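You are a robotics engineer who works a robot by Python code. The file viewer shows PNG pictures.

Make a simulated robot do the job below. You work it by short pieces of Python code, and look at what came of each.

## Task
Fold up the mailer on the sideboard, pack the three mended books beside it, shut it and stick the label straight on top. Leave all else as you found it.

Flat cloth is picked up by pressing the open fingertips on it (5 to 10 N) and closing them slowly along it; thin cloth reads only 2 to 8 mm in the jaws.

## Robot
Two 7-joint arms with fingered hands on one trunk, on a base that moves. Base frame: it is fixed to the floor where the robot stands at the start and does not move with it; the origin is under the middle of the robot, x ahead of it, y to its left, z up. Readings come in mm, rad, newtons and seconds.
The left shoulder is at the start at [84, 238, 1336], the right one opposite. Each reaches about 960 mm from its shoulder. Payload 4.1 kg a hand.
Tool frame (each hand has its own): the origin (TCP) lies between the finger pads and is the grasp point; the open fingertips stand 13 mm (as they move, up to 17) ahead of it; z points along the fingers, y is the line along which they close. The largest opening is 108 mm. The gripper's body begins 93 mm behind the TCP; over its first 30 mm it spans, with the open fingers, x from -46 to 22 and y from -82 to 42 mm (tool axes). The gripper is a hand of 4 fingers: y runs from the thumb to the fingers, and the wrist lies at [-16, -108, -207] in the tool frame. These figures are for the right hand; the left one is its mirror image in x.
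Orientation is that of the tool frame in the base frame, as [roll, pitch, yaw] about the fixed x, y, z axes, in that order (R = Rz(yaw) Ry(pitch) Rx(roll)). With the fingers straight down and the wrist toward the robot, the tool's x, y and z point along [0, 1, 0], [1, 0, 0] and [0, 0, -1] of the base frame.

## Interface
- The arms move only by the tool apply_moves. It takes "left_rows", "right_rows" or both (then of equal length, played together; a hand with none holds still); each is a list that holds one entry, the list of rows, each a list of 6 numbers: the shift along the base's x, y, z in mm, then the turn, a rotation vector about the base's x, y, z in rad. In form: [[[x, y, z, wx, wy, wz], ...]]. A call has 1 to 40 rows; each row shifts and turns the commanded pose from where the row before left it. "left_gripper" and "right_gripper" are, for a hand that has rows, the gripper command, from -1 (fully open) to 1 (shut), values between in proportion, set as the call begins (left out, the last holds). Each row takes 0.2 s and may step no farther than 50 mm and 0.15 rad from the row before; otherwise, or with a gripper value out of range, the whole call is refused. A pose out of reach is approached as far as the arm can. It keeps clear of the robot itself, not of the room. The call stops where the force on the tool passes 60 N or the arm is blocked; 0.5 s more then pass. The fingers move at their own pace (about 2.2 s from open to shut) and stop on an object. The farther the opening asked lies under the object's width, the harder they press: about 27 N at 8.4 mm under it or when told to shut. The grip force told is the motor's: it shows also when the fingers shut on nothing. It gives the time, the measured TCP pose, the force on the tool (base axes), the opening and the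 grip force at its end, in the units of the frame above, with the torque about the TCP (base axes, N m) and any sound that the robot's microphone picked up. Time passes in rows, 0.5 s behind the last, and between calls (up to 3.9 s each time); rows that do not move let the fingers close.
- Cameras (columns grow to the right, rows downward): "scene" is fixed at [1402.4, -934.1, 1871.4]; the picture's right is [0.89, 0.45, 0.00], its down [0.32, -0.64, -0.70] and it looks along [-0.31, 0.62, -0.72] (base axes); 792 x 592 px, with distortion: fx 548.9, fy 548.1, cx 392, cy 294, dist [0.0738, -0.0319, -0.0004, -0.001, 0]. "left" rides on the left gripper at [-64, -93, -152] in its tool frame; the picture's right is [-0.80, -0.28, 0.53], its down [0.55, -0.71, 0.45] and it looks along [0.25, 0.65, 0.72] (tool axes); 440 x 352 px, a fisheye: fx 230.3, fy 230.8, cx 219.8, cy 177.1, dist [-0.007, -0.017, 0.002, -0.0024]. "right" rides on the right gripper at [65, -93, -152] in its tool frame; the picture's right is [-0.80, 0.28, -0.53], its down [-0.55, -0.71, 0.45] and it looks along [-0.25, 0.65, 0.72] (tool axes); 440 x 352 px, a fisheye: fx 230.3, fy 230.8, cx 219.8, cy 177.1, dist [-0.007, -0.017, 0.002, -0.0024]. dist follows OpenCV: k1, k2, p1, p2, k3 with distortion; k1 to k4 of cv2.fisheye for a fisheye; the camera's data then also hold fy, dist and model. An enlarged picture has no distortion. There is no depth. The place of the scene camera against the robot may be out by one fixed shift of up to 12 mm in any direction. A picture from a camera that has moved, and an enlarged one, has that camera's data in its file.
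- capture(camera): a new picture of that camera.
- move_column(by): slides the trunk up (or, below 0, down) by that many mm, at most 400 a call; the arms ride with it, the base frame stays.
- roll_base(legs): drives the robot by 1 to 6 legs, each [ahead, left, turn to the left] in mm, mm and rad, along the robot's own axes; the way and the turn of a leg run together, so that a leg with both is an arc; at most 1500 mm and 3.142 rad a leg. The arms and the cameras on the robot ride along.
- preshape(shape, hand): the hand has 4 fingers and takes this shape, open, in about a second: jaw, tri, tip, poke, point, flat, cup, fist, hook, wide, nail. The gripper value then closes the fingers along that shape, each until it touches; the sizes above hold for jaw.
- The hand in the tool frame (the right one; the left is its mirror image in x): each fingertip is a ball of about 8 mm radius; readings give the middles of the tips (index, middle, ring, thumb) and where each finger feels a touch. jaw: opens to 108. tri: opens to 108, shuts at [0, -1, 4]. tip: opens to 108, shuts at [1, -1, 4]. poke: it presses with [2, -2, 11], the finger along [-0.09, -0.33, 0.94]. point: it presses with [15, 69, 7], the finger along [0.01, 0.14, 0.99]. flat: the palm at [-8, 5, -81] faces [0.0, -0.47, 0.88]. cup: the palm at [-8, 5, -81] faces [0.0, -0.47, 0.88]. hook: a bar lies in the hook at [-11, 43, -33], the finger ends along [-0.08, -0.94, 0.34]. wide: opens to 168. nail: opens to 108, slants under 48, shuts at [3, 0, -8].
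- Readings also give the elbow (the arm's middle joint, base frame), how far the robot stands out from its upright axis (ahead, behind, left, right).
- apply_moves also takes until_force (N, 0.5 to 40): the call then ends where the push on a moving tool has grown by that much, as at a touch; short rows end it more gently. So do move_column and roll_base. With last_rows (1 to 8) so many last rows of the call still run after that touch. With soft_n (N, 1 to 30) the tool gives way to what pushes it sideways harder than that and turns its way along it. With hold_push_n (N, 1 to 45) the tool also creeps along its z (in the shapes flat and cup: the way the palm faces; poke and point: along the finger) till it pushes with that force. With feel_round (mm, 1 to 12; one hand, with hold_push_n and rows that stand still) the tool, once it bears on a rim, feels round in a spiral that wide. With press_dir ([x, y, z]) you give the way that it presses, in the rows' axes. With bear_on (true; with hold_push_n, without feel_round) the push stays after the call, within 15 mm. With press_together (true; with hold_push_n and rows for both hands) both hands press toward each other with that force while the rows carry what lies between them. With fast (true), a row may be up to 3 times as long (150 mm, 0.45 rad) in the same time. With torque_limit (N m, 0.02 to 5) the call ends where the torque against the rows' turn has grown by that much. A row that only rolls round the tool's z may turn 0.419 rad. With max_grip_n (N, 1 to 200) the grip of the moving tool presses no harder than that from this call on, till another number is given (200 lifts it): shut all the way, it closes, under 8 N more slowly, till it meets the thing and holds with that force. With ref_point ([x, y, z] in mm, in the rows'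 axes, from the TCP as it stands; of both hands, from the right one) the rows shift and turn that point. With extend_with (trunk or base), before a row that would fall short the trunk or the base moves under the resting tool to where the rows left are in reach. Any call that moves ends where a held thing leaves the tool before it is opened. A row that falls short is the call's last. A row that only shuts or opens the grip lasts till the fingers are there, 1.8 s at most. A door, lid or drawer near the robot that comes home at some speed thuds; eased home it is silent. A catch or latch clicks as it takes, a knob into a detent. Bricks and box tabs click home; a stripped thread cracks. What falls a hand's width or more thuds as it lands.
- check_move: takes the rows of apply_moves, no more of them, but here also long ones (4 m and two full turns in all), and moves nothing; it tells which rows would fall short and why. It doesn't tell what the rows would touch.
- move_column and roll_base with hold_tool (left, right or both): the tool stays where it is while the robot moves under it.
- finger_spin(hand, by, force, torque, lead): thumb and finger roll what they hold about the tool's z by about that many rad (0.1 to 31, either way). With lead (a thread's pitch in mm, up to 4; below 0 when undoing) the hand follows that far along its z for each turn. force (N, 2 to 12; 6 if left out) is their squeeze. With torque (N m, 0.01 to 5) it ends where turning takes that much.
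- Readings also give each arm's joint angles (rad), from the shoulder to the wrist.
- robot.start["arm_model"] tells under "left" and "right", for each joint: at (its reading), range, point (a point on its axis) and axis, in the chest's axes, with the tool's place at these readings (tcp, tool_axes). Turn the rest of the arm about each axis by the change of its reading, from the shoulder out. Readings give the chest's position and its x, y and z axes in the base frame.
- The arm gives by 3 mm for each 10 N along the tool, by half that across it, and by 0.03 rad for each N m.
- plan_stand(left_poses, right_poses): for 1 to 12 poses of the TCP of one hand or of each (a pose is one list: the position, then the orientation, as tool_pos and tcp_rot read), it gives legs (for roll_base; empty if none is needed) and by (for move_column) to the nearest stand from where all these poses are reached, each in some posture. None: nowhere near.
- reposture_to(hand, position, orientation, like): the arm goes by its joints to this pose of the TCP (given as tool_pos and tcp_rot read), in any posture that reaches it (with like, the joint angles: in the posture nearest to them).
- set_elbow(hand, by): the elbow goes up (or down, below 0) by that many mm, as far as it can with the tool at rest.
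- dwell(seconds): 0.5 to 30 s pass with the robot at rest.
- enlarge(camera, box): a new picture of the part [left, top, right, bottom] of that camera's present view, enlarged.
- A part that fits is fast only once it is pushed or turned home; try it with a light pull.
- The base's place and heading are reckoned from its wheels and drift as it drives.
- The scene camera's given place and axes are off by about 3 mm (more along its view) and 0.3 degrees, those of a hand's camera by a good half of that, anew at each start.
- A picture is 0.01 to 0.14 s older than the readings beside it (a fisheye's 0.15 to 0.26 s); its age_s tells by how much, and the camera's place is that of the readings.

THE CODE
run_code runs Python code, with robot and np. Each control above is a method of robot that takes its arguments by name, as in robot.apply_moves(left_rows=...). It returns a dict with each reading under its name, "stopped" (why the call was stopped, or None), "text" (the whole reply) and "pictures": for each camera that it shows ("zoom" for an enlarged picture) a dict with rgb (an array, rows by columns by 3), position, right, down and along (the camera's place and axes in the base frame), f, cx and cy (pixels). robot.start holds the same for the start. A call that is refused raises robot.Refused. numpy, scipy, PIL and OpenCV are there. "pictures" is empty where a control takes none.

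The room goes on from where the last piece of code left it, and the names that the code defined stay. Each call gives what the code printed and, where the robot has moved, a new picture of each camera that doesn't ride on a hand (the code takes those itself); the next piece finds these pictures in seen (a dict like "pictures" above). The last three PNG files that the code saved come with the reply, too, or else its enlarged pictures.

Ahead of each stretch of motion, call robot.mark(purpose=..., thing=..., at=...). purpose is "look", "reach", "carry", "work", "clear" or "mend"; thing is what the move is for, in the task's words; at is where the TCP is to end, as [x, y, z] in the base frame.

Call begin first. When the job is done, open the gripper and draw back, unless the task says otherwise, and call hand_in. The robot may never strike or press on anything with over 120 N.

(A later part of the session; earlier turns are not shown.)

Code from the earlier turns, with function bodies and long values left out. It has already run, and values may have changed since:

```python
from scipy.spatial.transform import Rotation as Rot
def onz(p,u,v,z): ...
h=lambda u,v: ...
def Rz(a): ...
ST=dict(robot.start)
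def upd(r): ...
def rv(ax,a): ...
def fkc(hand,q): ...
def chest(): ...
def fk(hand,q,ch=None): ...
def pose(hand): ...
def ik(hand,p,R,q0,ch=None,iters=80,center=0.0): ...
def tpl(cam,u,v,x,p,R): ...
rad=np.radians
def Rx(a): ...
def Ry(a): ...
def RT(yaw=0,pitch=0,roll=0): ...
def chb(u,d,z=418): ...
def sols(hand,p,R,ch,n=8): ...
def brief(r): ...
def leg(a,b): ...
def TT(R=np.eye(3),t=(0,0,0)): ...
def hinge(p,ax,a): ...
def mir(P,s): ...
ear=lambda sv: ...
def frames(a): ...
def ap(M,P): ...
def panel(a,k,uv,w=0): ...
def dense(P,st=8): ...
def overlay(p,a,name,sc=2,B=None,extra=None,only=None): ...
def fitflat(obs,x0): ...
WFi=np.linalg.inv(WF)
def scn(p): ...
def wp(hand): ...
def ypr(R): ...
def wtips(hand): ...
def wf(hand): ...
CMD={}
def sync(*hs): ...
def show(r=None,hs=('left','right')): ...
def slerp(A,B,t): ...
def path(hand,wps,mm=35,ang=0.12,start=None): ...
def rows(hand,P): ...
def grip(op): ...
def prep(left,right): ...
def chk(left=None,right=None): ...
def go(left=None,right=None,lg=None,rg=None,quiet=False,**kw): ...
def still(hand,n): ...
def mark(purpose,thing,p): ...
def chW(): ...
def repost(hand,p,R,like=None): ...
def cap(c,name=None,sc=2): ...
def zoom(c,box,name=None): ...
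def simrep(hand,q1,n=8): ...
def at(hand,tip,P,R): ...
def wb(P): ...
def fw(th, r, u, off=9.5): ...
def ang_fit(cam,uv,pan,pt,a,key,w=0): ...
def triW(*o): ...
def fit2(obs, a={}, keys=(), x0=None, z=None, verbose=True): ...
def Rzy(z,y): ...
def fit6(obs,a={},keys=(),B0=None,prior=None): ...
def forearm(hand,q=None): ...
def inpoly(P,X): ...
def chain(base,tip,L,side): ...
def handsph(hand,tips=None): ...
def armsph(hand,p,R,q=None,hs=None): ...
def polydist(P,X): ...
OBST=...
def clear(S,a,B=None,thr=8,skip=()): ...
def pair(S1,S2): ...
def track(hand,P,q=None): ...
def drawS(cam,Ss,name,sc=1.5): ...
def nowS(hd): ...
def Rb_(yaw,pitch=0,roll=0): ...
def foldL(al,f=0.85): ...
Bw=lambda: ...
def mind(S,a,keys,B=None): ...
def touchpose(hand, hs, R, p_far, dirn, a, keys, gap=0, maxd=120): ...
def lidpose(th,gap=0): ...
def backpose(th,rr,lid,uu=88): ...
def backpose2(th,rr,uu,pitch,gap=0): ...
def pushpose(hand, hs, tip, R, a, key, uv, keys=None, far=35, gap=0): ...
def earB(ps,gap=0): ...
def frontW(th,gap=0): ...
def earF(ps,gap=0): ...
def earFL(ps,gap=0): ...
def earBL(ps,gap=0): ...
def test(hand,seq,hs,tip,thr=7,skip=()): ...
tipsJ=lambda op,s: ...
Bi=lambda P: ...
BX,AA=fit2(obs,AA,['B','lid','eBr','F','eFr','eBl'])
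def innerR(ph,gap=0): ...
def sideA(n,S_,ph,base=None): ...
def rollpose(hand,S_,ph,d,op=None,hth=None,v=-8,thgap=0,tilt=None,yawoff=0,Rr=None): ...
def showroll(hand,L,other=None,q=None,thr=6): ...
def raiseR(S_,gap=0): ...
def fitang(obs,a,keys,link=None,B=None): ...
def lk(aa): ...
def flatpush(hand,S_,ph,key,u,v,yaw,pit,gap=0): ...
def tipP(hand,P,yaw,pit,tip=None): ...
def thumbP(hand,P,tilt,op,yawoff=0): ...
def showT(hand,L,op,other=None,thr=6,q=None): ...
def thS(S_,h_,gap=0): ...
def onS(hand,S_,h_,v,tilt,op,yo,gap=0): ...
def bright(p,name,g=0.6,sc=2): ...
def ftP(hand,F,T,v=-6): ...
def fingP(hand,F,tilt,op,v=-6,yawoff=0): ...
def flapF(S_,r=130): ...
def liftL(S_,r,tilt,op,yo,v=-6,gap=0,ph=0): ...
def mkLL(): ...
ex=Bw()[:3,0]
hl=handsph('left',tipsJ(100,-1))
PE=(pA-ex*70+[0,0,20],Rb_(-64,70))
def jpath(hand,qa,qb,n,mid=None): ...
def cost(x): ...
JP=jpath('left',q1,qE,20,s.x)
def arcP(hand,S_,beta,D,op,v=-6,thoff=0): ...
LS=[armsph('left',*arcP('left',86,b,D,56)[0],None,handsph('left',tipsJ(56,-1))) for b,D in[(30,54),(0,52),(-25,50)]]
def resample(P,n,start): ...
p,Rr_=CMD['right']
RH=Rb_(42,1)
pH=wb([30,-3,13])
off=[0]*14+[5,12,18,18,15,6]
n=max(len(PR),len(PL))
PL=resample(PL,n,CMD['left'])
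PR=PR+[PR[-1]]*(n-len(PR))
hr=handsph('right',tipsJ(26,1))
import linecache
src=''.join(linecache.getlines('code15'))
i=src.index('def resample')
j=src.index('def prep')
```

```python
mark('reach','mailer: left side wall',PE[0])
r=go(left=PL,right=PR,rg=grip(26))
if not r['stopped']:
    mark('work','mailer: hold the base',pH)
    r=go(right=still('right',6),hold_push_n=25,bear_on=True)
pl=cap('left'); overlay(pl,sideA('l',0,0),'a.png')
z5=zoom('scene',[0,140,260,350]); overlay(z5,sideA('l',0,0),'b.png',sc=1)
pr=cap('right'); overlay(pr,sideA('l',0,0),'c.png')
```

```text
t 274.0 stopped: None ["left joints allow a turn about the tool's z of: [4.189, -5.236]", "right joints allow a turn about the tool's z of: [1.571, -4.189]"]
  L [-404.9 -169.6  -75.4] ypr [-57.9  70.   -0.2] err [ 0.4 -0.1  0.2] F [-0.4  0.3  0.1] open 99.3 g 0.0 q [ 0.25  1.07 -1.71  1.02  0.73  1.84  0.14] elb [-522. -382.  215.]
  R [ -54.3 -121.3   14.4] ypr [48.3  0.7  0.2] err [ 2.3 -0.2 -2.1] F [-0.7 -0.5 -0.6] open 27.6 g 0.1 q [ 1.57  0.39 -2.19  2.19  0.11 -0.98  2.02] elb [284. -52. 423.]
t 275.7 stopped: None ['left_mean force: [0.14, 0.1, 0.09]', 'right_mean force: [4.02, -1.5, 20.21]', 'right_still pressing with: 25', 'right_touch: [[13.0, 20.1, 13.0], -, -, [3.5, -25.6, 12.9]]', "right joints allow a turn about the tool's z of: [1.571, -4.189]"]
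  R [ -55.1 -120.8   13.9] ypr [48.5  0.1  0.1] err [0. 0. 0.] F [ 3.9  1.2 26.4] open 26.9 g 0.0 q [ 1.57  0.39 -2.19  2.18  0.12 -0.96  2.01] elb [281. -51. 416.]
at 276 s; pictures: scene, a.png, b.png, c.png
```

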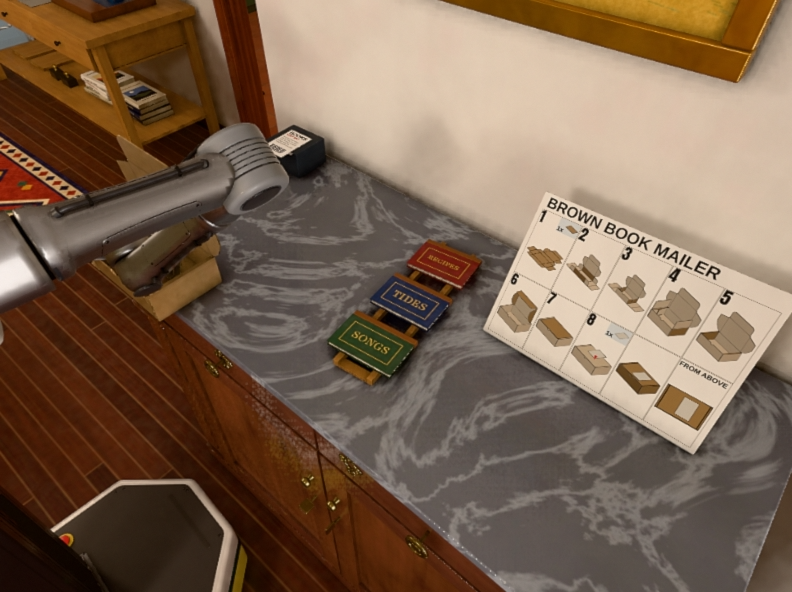

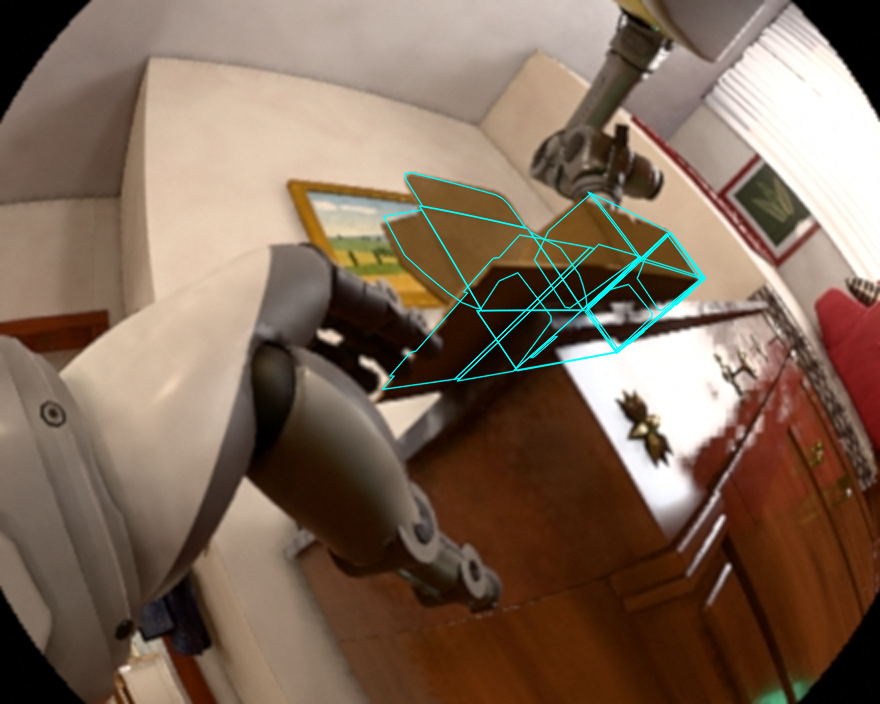

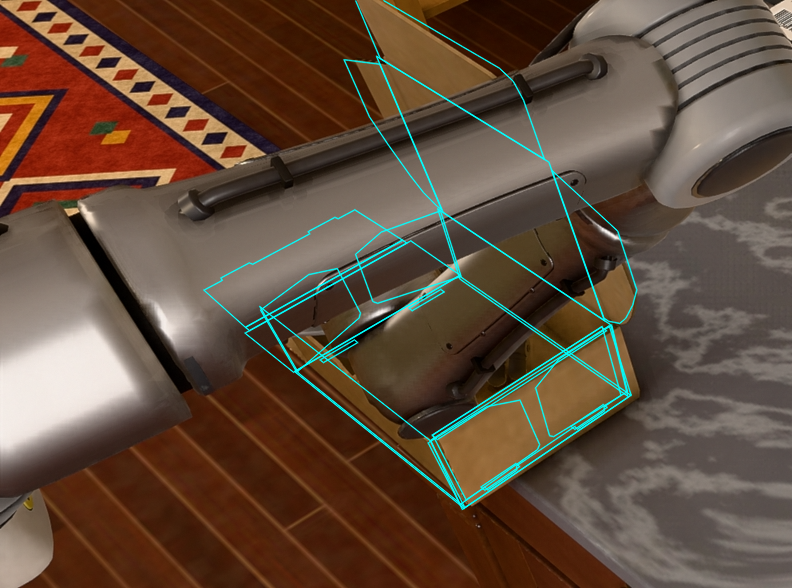

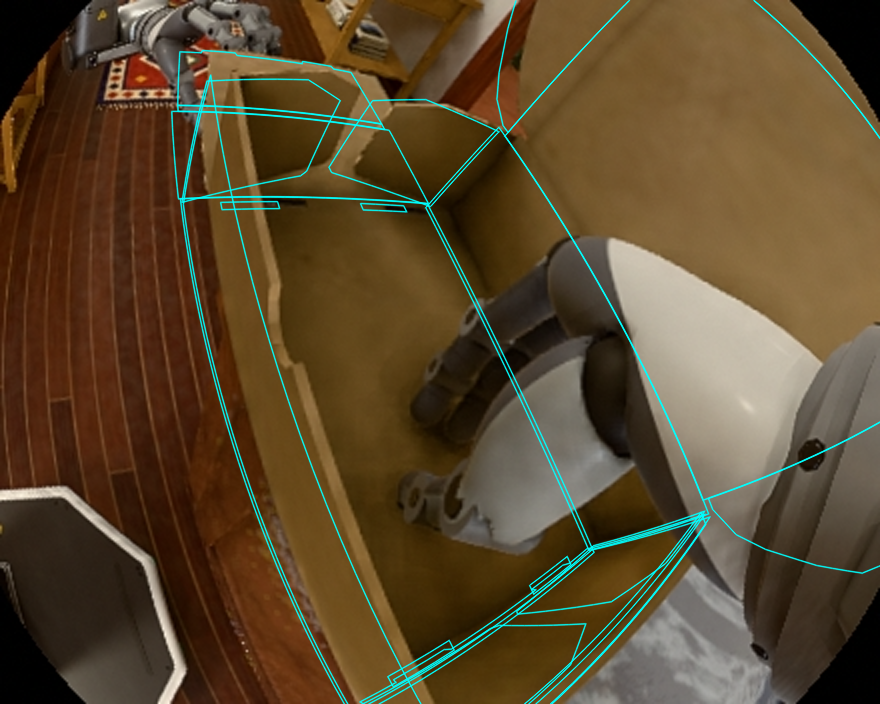

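```python
z4=zoom('right',[90,20,280,150]); bright(z4,'a.png')
z3=zoom('left',[180,80,370,220]); bright(z3,'b.png')
z5=zoom('scene',[135,235,235,330],'c.png')
```

```text
at 276 s; pictures: a.png, b.png, c.png
```

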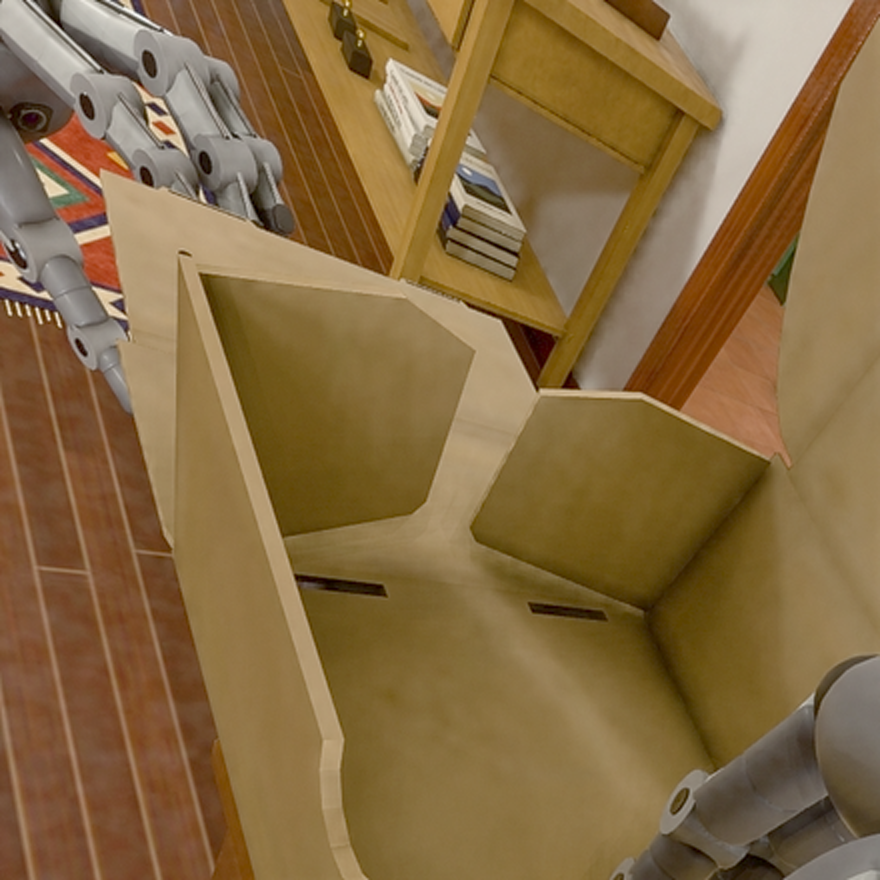

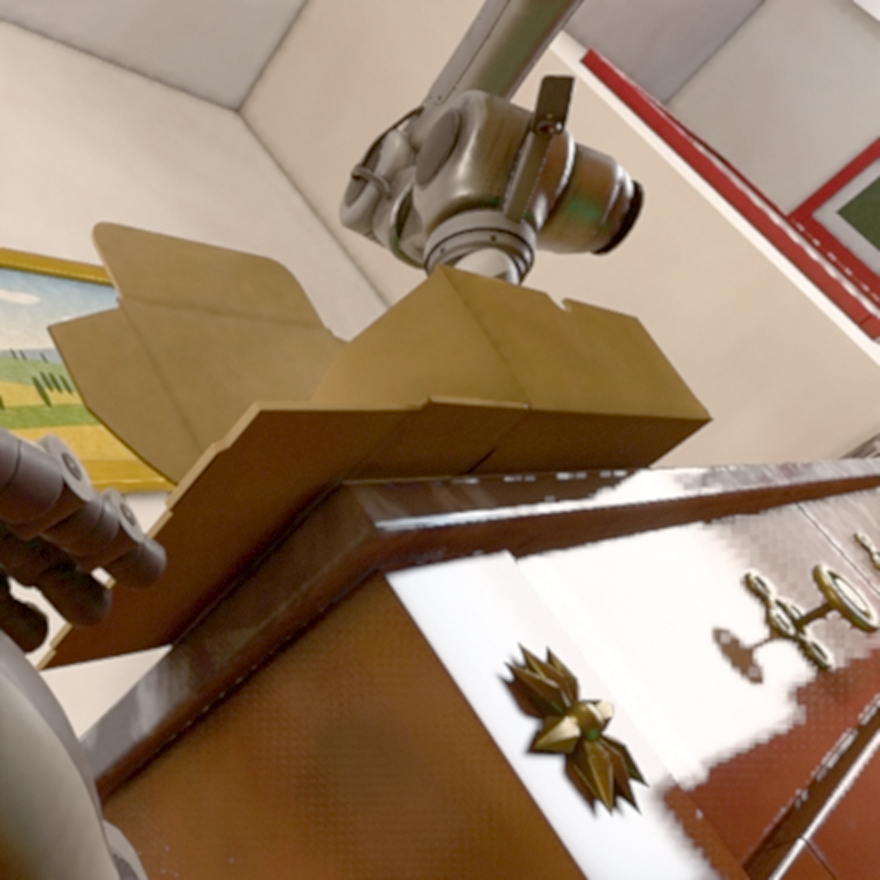

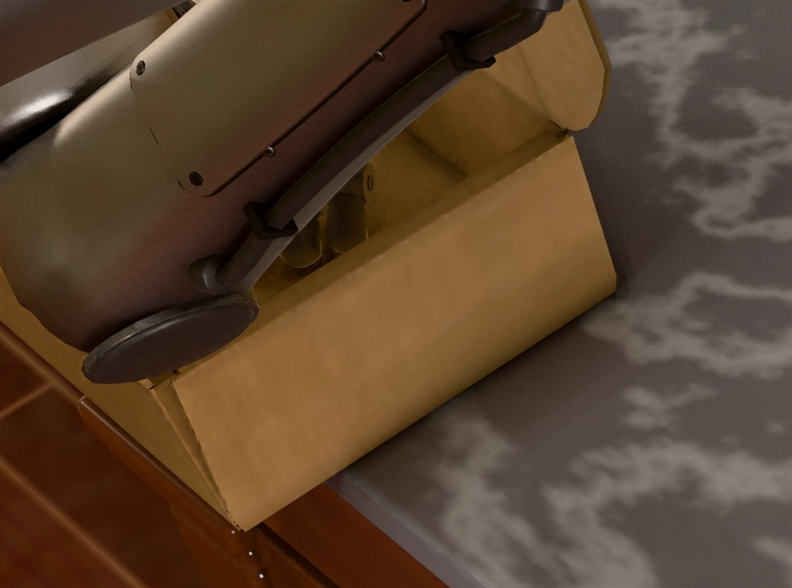

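```python
obs=[(z4,*h(385,591),'base',(-110,-25.5),0),(z4,*h(530,608),'base',(-110,25.5),0),(z4,*h(606,616),'base',(-110,56.5),0),(z4,*h(100,170),'Il',(-268,-71.5),0),(z4,*h(118,342),'Sl',(-190,-78),0),
     (z4,*h(185,255),'F',(-113.5,-150),-1.5),(z4,*h(775,456),'B',(-113.5,150),-1.5),(z4,*h(474,351),'eFl',(-186,-132),0),(z4,*h(540,394),'eBl',(-186,132),0),
     (z3,*h(260,407),'Il',(-268,-71.5),-3),(z3,*h(430,402),'Sl',(-190,-78),-3),(z3,*h(444,266),'F',(-113.5,-150),-3),(z3,*h(637,318),'F',(113.5,-150),-3),(z3,*h(710,420),'base',(116,-78),-3),
     (z5,246,530,'Sr',(116,-78),-3),(z5,616,290,'Sr',(116,78),-3),(z5,174,383,'Sr',(190,-78),-3),(z5,574,138,'Sr',(190,78),-3)]
B_,a_=fit2(obs,sideA('l',0,0),['F','B','eFl','eBl'])
overlay(z4,a_,'a.png',B=B_); overlay(z3,a_,'b.png',B=B_)
X=ap(WFi,onz(z3,*h(345,481),1012.3-1.5)); print('table corner W',X, ap(np.linalg.inv(WFi@B_),X))
```

```text
pose [ -87.72 -109.95    3.69] {'F': np.float64(84.7), 'B': np.float64(88.0), 'eFl': np.float64(71.1), 'eBl': np.float64(72.1)} res mm [1.2 0.3 1.5 2.4 0.3 1.6 1.3 1.2 0.2 2.  1.5 2.2 2.6 5.  2.1 3.2 3.2 2.6]
table corner W [-277.35 -161.51   -1.5 ] [-192.55  -39.23   -2.  ]
at 276 s; pictures: a.png, b.png
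```

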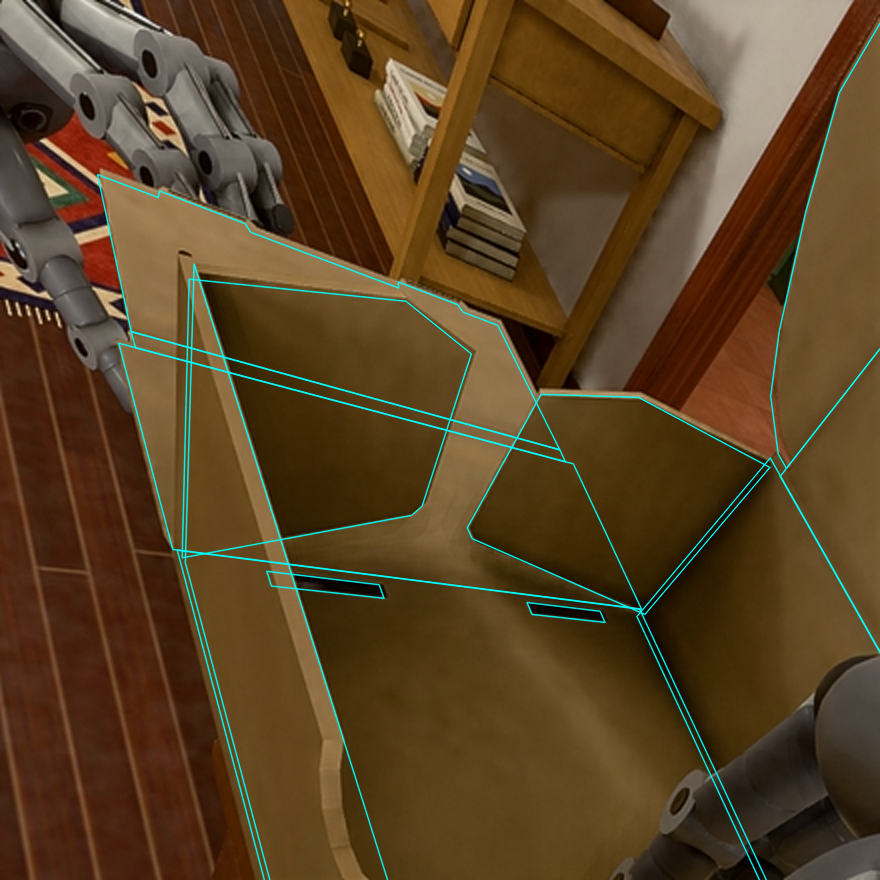

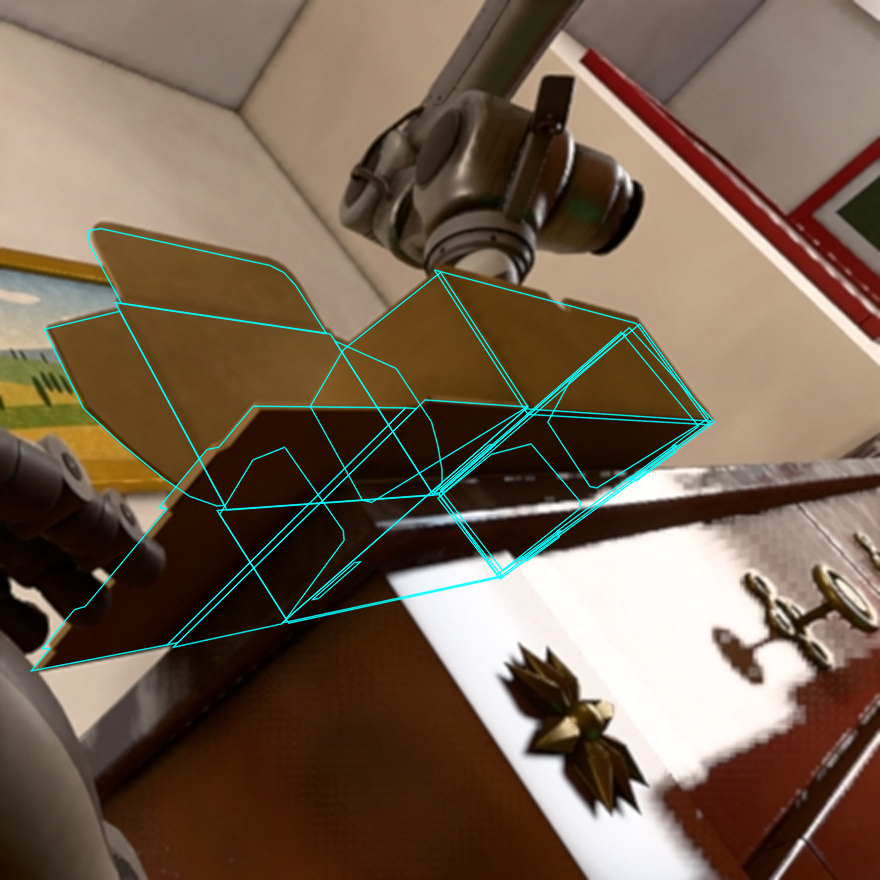

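```python
BX=B_; AA.update(F=85,B=88,eFl=71,eBl=72)
LL=mkLL()
q=np.array(ST['left_joint angles']); SR=nowS('right')
for P,a,op in LL:
    q=track('left',[P],q)[0]; SS=armsph('left',*P,q,handsph('left',tipsJ(op,-1))); X=Bi(np.array(tipsJ(op,-1))@P[1].T+P[0]).round()
    print(a['Sl'],X[0],X[3],q,clear(SS,a,thr=12),pair(SS,SR))
print(Bi(wtips('left')).round())
c=chk(left=path('left',[l[0] for l in LL],mm=20,ang=0.12))
```

```text
0 [-230.  -14.  -41.] [-267.  -15. -153.] [ 0.25  0.92 -1.59  0.95  0.66  1.79  0.18] f1-Il:9 tip0/f0:224
0 [-230.  -14.  -31.] [-267.  -15. -143.] [ 0.22  0.96 -1.5   1.01  0.6   1.74  0.2 ] f1-Il:0 f2-Il:7 f0-Il:8 tip0/f0:222
12 [-235.  -14.    0.] [-273.  -14. -111.] [ 0.2   1.06 -1.43  1.15  0.54  1.67  0.23] f1-Il:0 f0-Il:7 f2-Il:7 tip0/f0:219
26 [-232.  -14.   37.] [-274.  -13.  -73.] [ 0.2   1.16 -1.38  1.29  0.47  1.6   0.27] f1-Il:0 f0-Il:5 tip0-Il:7 f2-Il:8 tip1-Il:10 tip0/f0:212
40 [-220.  -15.   70.] [-266.  -12.  -38.] [ 0.21  1.25 -1.34  1.42  0.41  1.52  0.32] f1-Il:-0 tip0-Il:2 f0-Il:4 tip1-Il:6 f2-Il:10 tip2-Il:10 tip0/f0:201
55 [-201.  -15.   98.] [-242.   -8.   13.] [ 0.26  1.34 -1.32  1.56  0.33  1.43  0.4 ] f1-Il:-0 tip0-Il:3 f0-Il:4 tip1-Il:6 f2-Il:9 tip2-Il:10 tip0/f0:187
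70 [-173.  -15.  118.] [-207.   -5.   53.] [ 0.33  1.37 -1.3   1.66  0.26  1.35  0.49] f1-Il:-0 tip0-Il:3 tip1-Il:4 f0-Il:4 f2-Il:7 tip2-Il:8 tip0/f0:164
87 [-133.  -15.  132.] [-168.   -3.   68.] [ 0.38  1.37 -1.29  1.74  0.2   1.25  0.56] tip0-Il:0 tip1-Il:0 f1-Il:1 tip2-Il:3 f0-Il:4 f2-Il:6 tip1/f0:126
[[-296.  -35.  -23.]
 [-305.  -19.  -22.]
 [-316.   -6.  -22.]
 [-338.  -42. -130.]]
check 20 rows: every row is in reach
left fingertips at the last pose, as now bent (base frame): [[411.0, -360.0, 1165.0], [416.0, -343.0, 1165.0], [417.0, -325.0, 1167.0], [363.0, -331.0, 1064.0]]
at 276 s; pictures: scene
```

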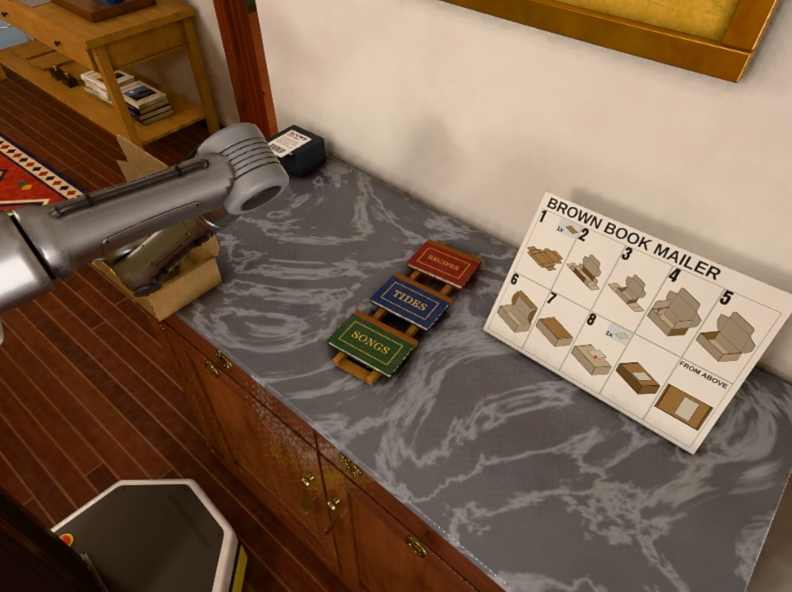

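```python
mark('work','mailer: raise the left side wall',LL[-1][0][0])
r=go(left=path('left',[(*LL[0][0],25)]+[l[0] for l in LL[1:5]],mm=14,ang=0.1))
if not r['stopped'] and np.linalg.norm(wf('left'))<8:
    r=go(left=path('left',[l[0] for l in LL[5:]],mm=12,ang=0.1),lg=grip(56),until_force=9)
show(hs=('right',))
print(Bi(wtips('left')).round())
a_=LL[-1][1]
pl=cap('left'); overlay(pl,a_,'a.png')
z4=zoom('right',[70,0,290,170]); overlay(z4,a_,'c.png')
```

```text
t 279.0 stopped: None ['left_touch: [[-13.0, 61.2, 11.4], -, -, -]', 'right_still pressing with: 25', 'right_touch: [[11.0, 22.1, 13.1], -, -, [3.4, -25.0, 13.5]]', "left joints allow a turn about the tool's z of: [4.363, -4.887]"]
  L [-334.  -139.4   18.9] ypr [-70.1  69.   -0.1] err [-1.1 -0.8  0.9] F [-1.8  0.5 -2.8] open 99.9 g 0.2 q [ 0.44  1.3  -1.72  1.47  0.56  1.59  0.17] elb [-557. -351.  302.]
t 284.9 stopped: None ['left_touch: [-, -, -, [-0.3, -40.4, 12.6]]', 'right_still pressing with: 25', 'right_touch: [[12.2, 20.6, 12.7], -, -, [3.4, -24.3, 13.0]]', "left joints allow a turn about the tool's z of: [4.014, -1.745]"]
  L [-240.8 -126.3  104.4] ypr [-85.8  61.7  -0.2] err [-0.4 -0.4  2. ] F [-2.1 -0.4  0.6] open 55.9 g 0.0 q [ 0.67  1.43 -1.71  1.8   0.36  1.28  0.37] elb [-566. -325.  370.]
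  R [ -55.1 -121.    14.2] ypr [48.5  0.1  0.1] err [-0.  -0.2  0.3] F [ 1.6  1.1 24.3] open 26.4 g 0.1 q [ 1.57  0.39 -2.19  2.18  0.12 -0.96  2.01] elb [280. -50. 418.]
[[-133.  -15.  133.]
 [-134.    4.  133.]
 [-137.   21.  135.]
 [-169.   -4.   71.]]
at 285 s; pictures: scene, a.png, c.png
```

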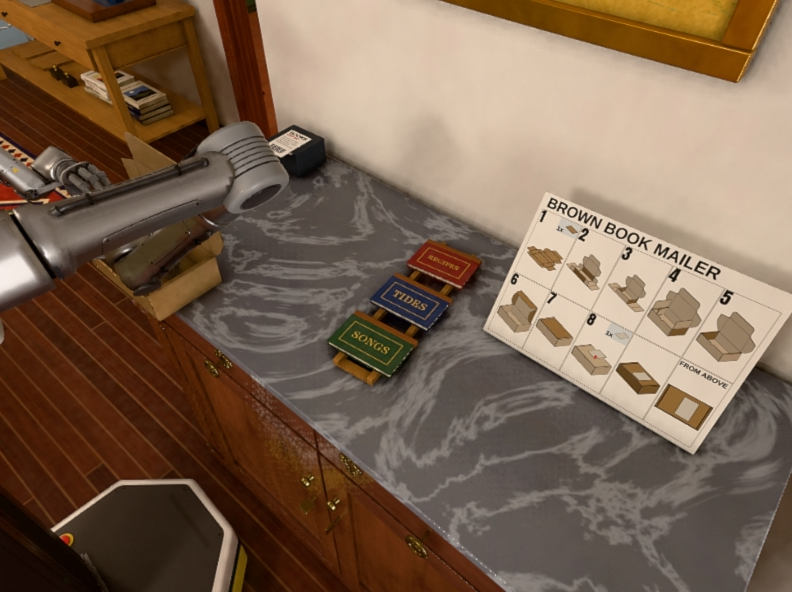

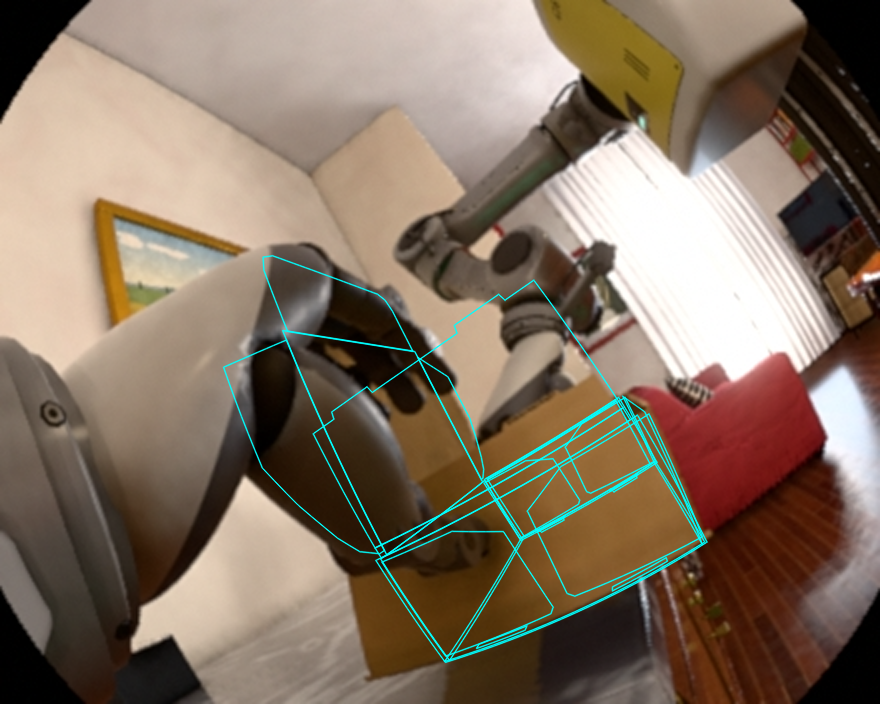

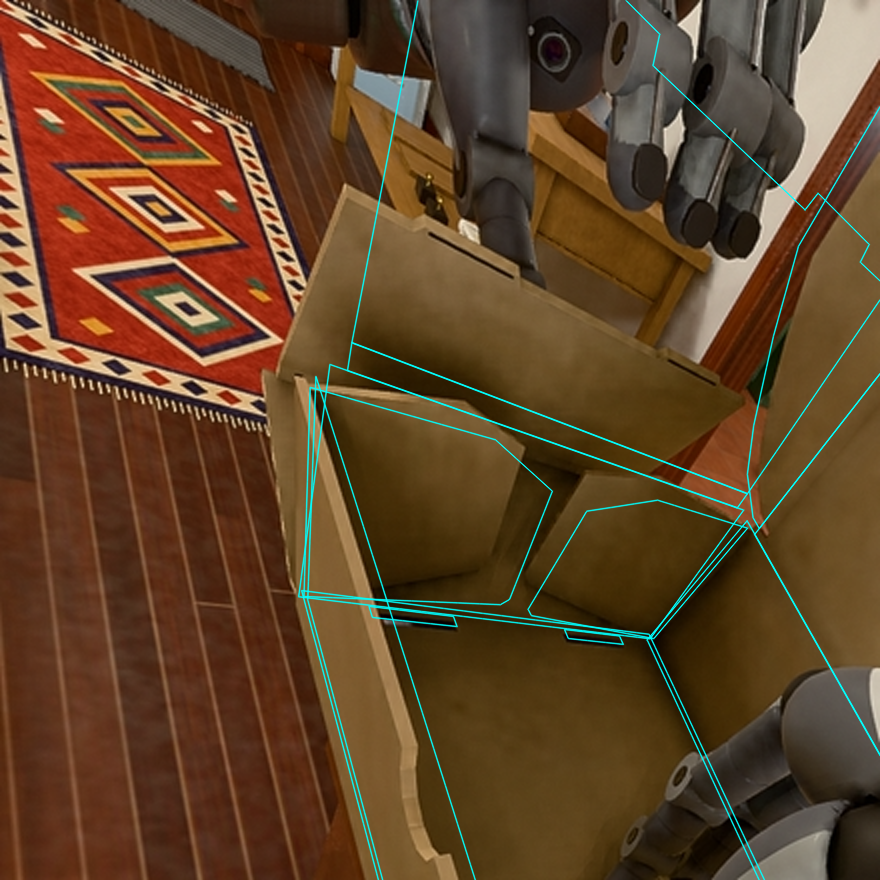

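```python
z3=zoom('left',[150,150,380,352]); bright(z3,'b.png'); bright(z4,'c.png')
obs=[(z4,*h(264,371),'Sl',(-190,-78),-1.5),(z4,*h(346,185),'Il',(-268,-71.5),-1.5),(z4,*h(742,397),'Il',(-268,71.5),-1.5),(z4,*h(523,450),'eFl',(-186,-132),0),(z4,*h(585,474),'eBl',(-186,132),0),(z4,*h(300,377),'F',(-113.5,-150),-1.5),
     (pl,*h(598,372),'Il',(-268,-71.5),-3),(pl,*h(369,677),'Sl',(-190,78),-3)]
def lk2(aa): aa['Il']=0
a_=fitang(obs,{**AA,'Sl':25,'Rl':70,'Il':0},['Sl','Rl','eFl','eBl','F'])
overlay(z4,a_,'a.png')
```

```text
{'Sl': np.float64(24.1), 'Rl': np.float64(93.6), 'eFl': np.float64(73.9), 'eBl': np.float64(73.6), 'F': np.float64(84.0)} [ 1.  -1.6  1.2 -0.2  1.   0.2  1.5 -1.1 -4.4  0.9  0.8 -1.4 -1.3  0.4 -4.6  5.5]
at 285 s; pictures: b.png, c.png, a.png
```

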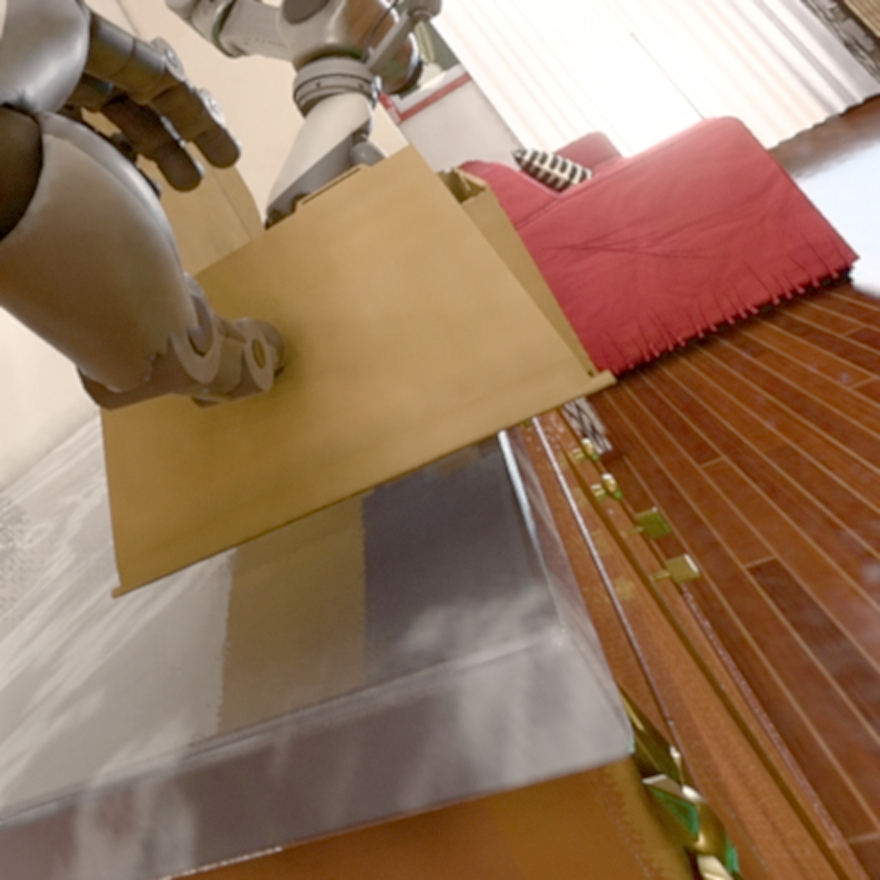

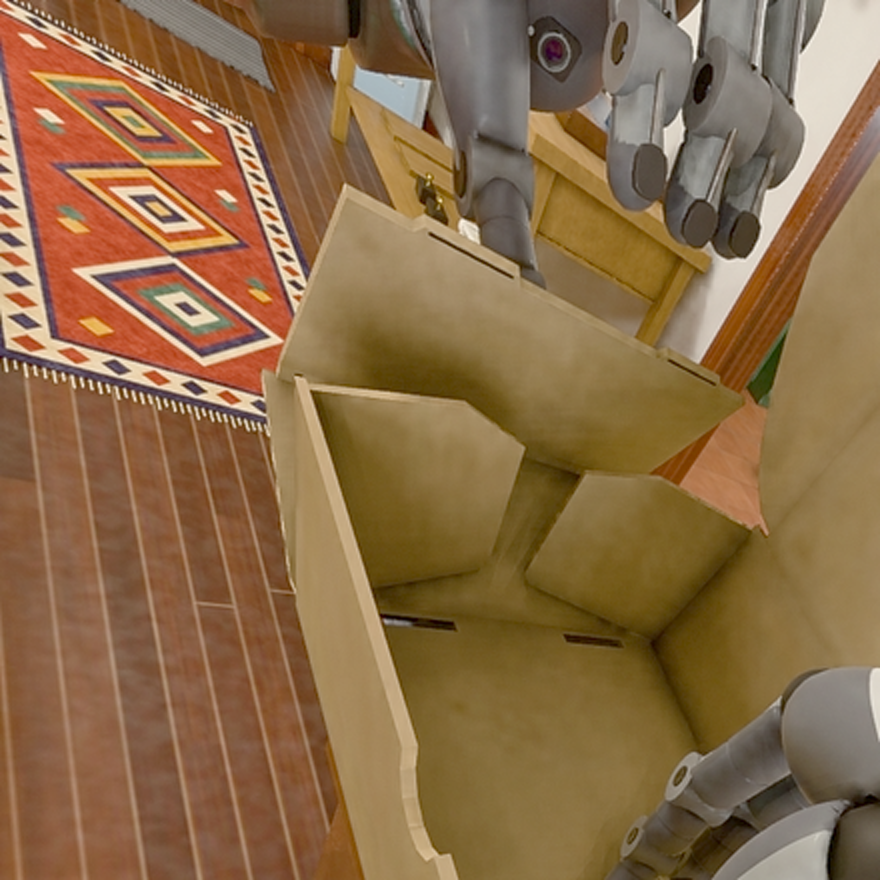

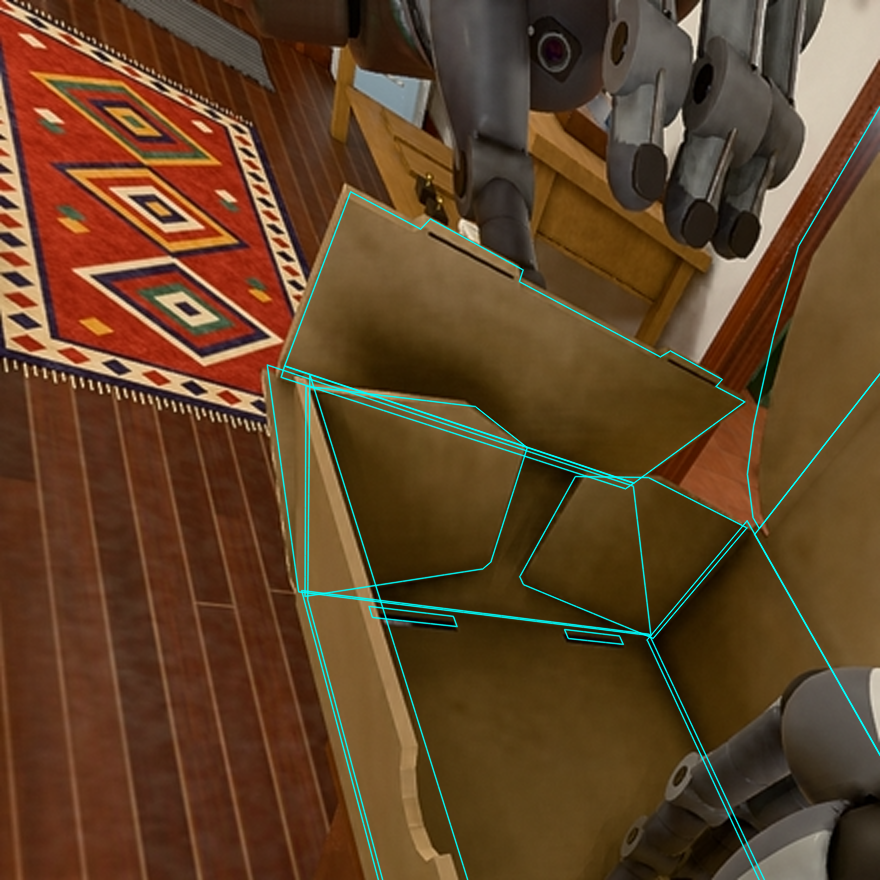

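```python
OBST['table']=([(-279,-166),(1300,-54),(1300,560),(-338,460)],-1.5)
def sideL(S_,ph): return {**sideA('l',S_,ph),'Rl':ph,'Il':0}
op=56
L=[(thumbP('left',(215,-4,70),62,op,2),sideL(15,65)),(thumbP('left',(275,-6,38),66,op,6),sideL(7,45)),(thumbP('left',(294,-8,-3),70,op,10),sideL(7,45)),(thumbP('left',(274,-8,-20),72,op,10),sideL(7,45)),
   (thumbP('left',(242,-8,-2),72,op,10),sideL(13,60)),(thumbP('left',(212,-7,13),70,op,9),sideL(20,80)),(thumbP('left',(190,-7,13),70,op,8),sideL(24,95))]
L2=[(onS('left',27,64,-7,70,op,8),sideL(27,100)),(onS('left',39,63,-6,70,op,7),sideL(39,88)),(onS('left',53,61,-6,67,op,5),sideL(53,78)),(onS('left',66,59,-6,61,op,3),sideL(66,73)),(onS('left',77,56,-6,55,op,1),sideL(77,70)),(onS('left',85,53,-6,50,op,0),sideL(85,68))]
showT('left',L+L2,op,nowS('right'),thr=8)
c=chk(left=path('left',[l[0] for l in L+L2],mm=25,ang=0.12))
```

```text
S15 ph65 idx [-180.  -15.  134.] th [-215.   -4.   70.] [ 0.6   1.46 -1.65  1.71  0.35  1.38  0.4 ]  f0/tip0:173
S7 ph45 idx [-243.  -15.  104.] th [-275.   -6.   38.] [ 0.47  1.39 -1.6   1.48  0.38  1.6   0.38]  f0/tip0:229
S7 ph45 idx [-267.  -15.   65.] th [-294.   -8.   -3.] [ 0.36  1.27 -1.53  1.28  0.42  1.72  0.36]  f0/tip0:247
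S7 ph45 idx [-249.  -16.   49.] th [-274.   -8.  -20.] [ 0.32  1.2  -1.47  1.25  0.4   1.72  0.37]  f0/tip0:229
S13 ph60 idx [-217.  -16.   67.] th [-242.   -8.   -2.] [ 0.3   1.24 -1.41  1.41  0.38  1.59  0.37] tip0-Il:2 f1-Il:5 f0-Il:6 tip1-Il:6 f0/tip0:198
S20 ph80 idx [-185.  -15.   81.] th [-212.   -7.   13.] [ 0.29  1.27 -1.36  1.54  0.35  1.46  0.37] tip0-Il:-1 tip1-Il:2 f0-Il:6 f1-Il:6 f0/tip0:168
S24 ph95 idx [-163.  -15.   81.] th [-190.   -7.   13.] [ 0.29  1.25 -1.34  1.57  0.33  1.41  0.38] tip0-Il:-3 tip1-Il:-1 th-table:5 tip2-Il:5 f0-Il:6 tip3-table:6 f1-Il:7 tip3-Sl:7 tip3-Rl:7 f0/tip0:146
S27 ph100 idx [-150.  -15.   87.] th [-177.   -7.   19.] [ 0.28  1.25 -1.31  1.62  0.32  1.36  0.39] tip0-Il:-2 tip3-Sl:-0 tip1-Il:-0 tip3-Rl:4 th-Sl:4 th-Rl:4 tip2-Il:5 f0-Il:7 f1-Il:8 f0/tip0:136
S39 ph88 idx [-144.  -15.   99.] th [-171.   -6.   31.] [ 0.28  1.27 -1.29  1.65  0.3   1.34  0.41] tip0-Il:-1 tip3-Sl:-1 tip1-Il:0 tip3-Rl:5 tip2-Il:5 th-Sl:6 th-Rl:6 f0-Il:8 f0/tip0:131
S53 ph78 idx [-130.  -16.  108.] th [-160.   -6.   41.] [ 0.3   1.29 -1.27  1.71  0.27  1.27  0.45] tip3-Sl:-0 tip0-Il:-0 tip1-Il:1 tip2-Il:6 tip3-Rl:6 th-Sl:7 f0/tip0:120
S66 ph73 idx [-112.  -16.  111.] th [-149.   -6.   49.] [ 0.33  1.33 -1.27  1.79  0.21  1.14  0.5 ] tip3-Sl:-0 tip0-Il:2 tip1-Il:3 tip2-Il:6 th-Sl:7 tip3-Rl:8 tip3-eFl:8 f0/tip1:103
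S77 ph70 idx [-95. -17. 110.] th [-138.   -6.   51.] [ 0.38  1.36 -1.28  1.84  0.14  1.03  0.57] tip3-Sl:-0 tip0-Il:2 tip1-Il:3 tip3-eFl:5 tip2-Il:6 th-Sl:8 f0/tip1:85
S85 ph68 idx [-83. -18. 105.] th [-130.   -6.   50.] [ 0.41  1.37 -1.29  1.89  0.09  0.93  0.62] tip3-Sl:-1 tip0-Il:1 tip1-Il:1 tip3-eFl:3 tip2-Il:5 tip3-eBl:8 th-Sl:8 f0/tip1:72
check 20 rows: every row is in reach
left fingertips at the last pose, as now bent (base frame): [[449.0, -374.0, 1118.0], [454.0, -356.0, 1119.0], [456.0, -339.0, 1122.0], [407.0, -350.0, 1064.0]]
at 285 s; pictures: scene
```

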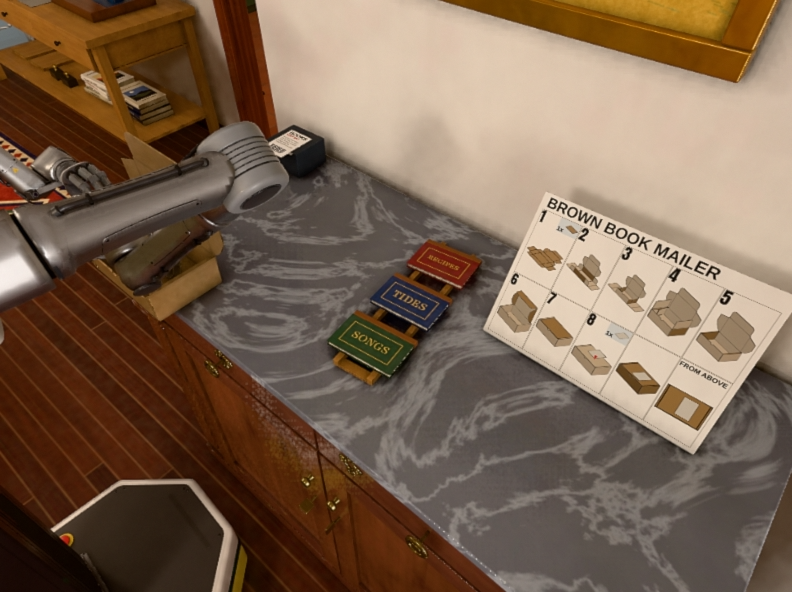

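```python
mark('mend','mailer: left side wall',L[2][0][0])
r=go(left=path('left',[l[0] for l in L[:2]]+[thumbP('left',(289,-7,12),69,op,9)],mm=25,ang=0.12))
z4=zoom('right',[70,0,290,170]); overlay(z4,sideL(7,45),'c.png')
pl=cap('left'); overlay(pl,sideL(7,45),'a.png')
```

```text
t 286.9 stopped: None ['right_still pressing with: 25', 'right_touch: [[11.4, 22.2, 12.9], -, -, [2.8, -25.0, 12.8]]', "left joints allow a turn about the tool's z of: [3.491, -2.443]"]
  L [-363.8 -137.1   48.9] ypr [-77.1  69.   -0.3] err [ 1.2 -0.7  1.2] F [-0.4 -0.  -0.9] open 55.8 g 0.1 q [ 0.52  1.33 -1.77  1.38  0.49  1.72  0.29] elb [-561. -340.  323.]
at 287 s; pictures: scene, c.png, a.png
```

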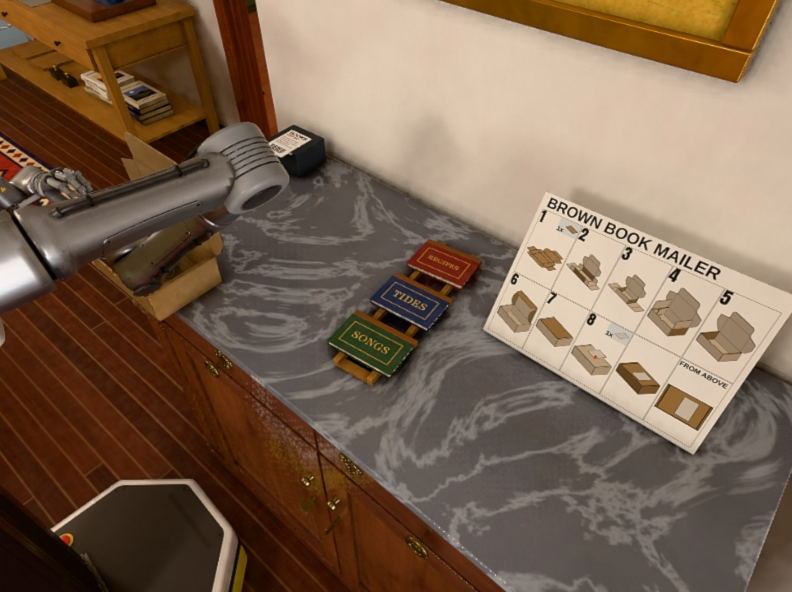

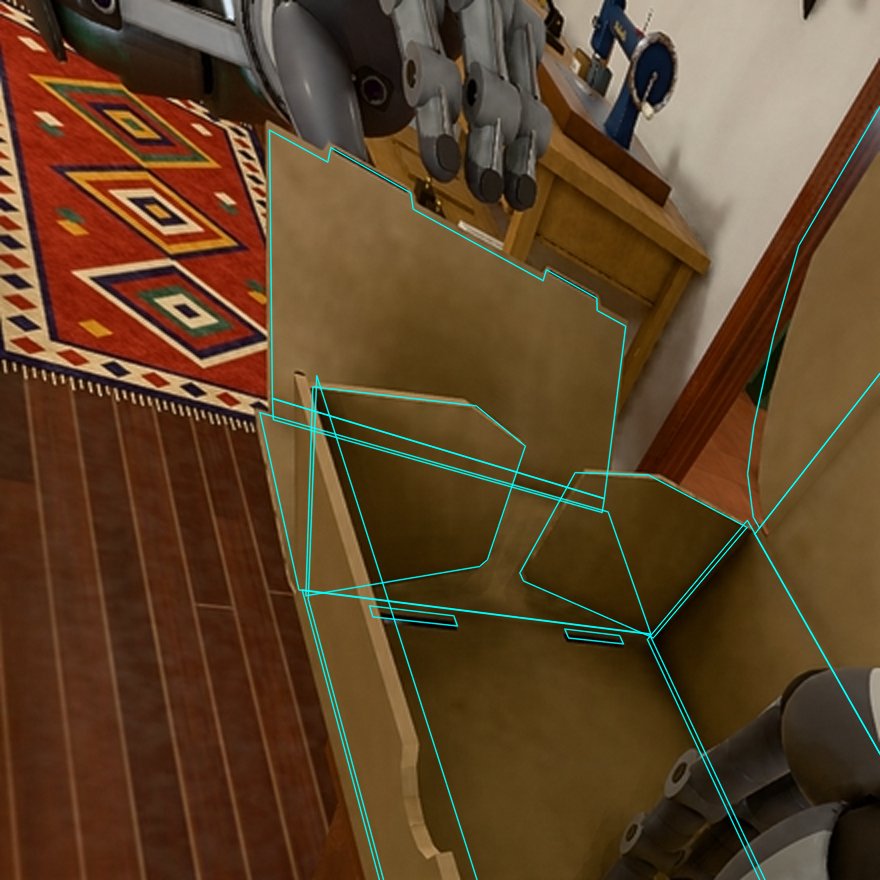

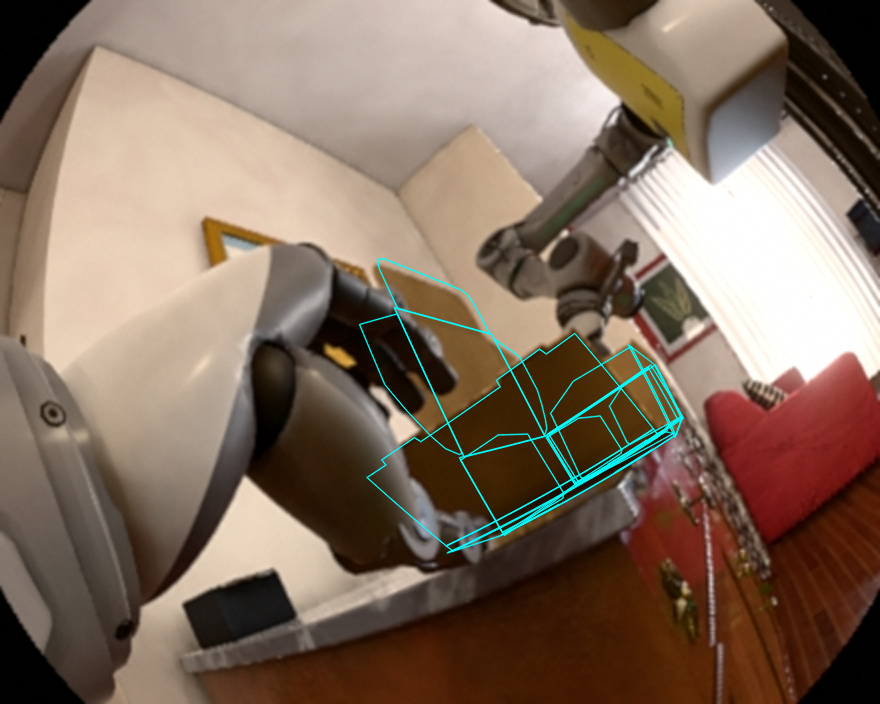

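```python
mark('work','mailer: roll the left side wall over',L2[-1][0][0])
wps=[thumbP('left',(286,-8,-14),71,op,10),thumbP('left',(270,-8,-22),72,op,10),thumbP('left',(242,-8,-5),72,op,10),thumbP('left',(213,-7,11),70,op,9),thumbP('left',(194,-7,13),70,op,8)]
r=go(left=path('left',wps,mm=13,ang=0.12))
print(Bi(wtips('left')).round())
z4=zoom('right',[70,0,290,170]); overlay(z4,sideL(23,93),'c.png')
pl=cap('left'); overlay(pl,sideL(23,93),'a.png')
```

```text
t 290.5 stopped: None ['left_touch: [[-13.2, 38.9, 12.9], -, -, -]', 'right_still pressing with: 25', 'right_touch: [[12.5, 22.4, 12.6], -, -, [3.3, -23.2, 12.6]]', "left joints allow a turn about the tool's z of: [4.363, -2.967]"]
  L [-271.5 -129.7   49.3] ypr [-78.2  70.2  -0.2] err [-0.7  0.9  0.5] F [-1.7 -0.4  0.4] open 56.0 g 0.1 q [ 0.54  1.29 -1.72  1.6   0.49  1.5   0.22] elb [-554. -330.  313.]
[[-168.  -15.   83.]
 [-171.    5.   80.]
 [-176.   21.   82.]
 [-195.   -6.   14.]]
at 291 s; pictures: scene, c.png, a.png
```

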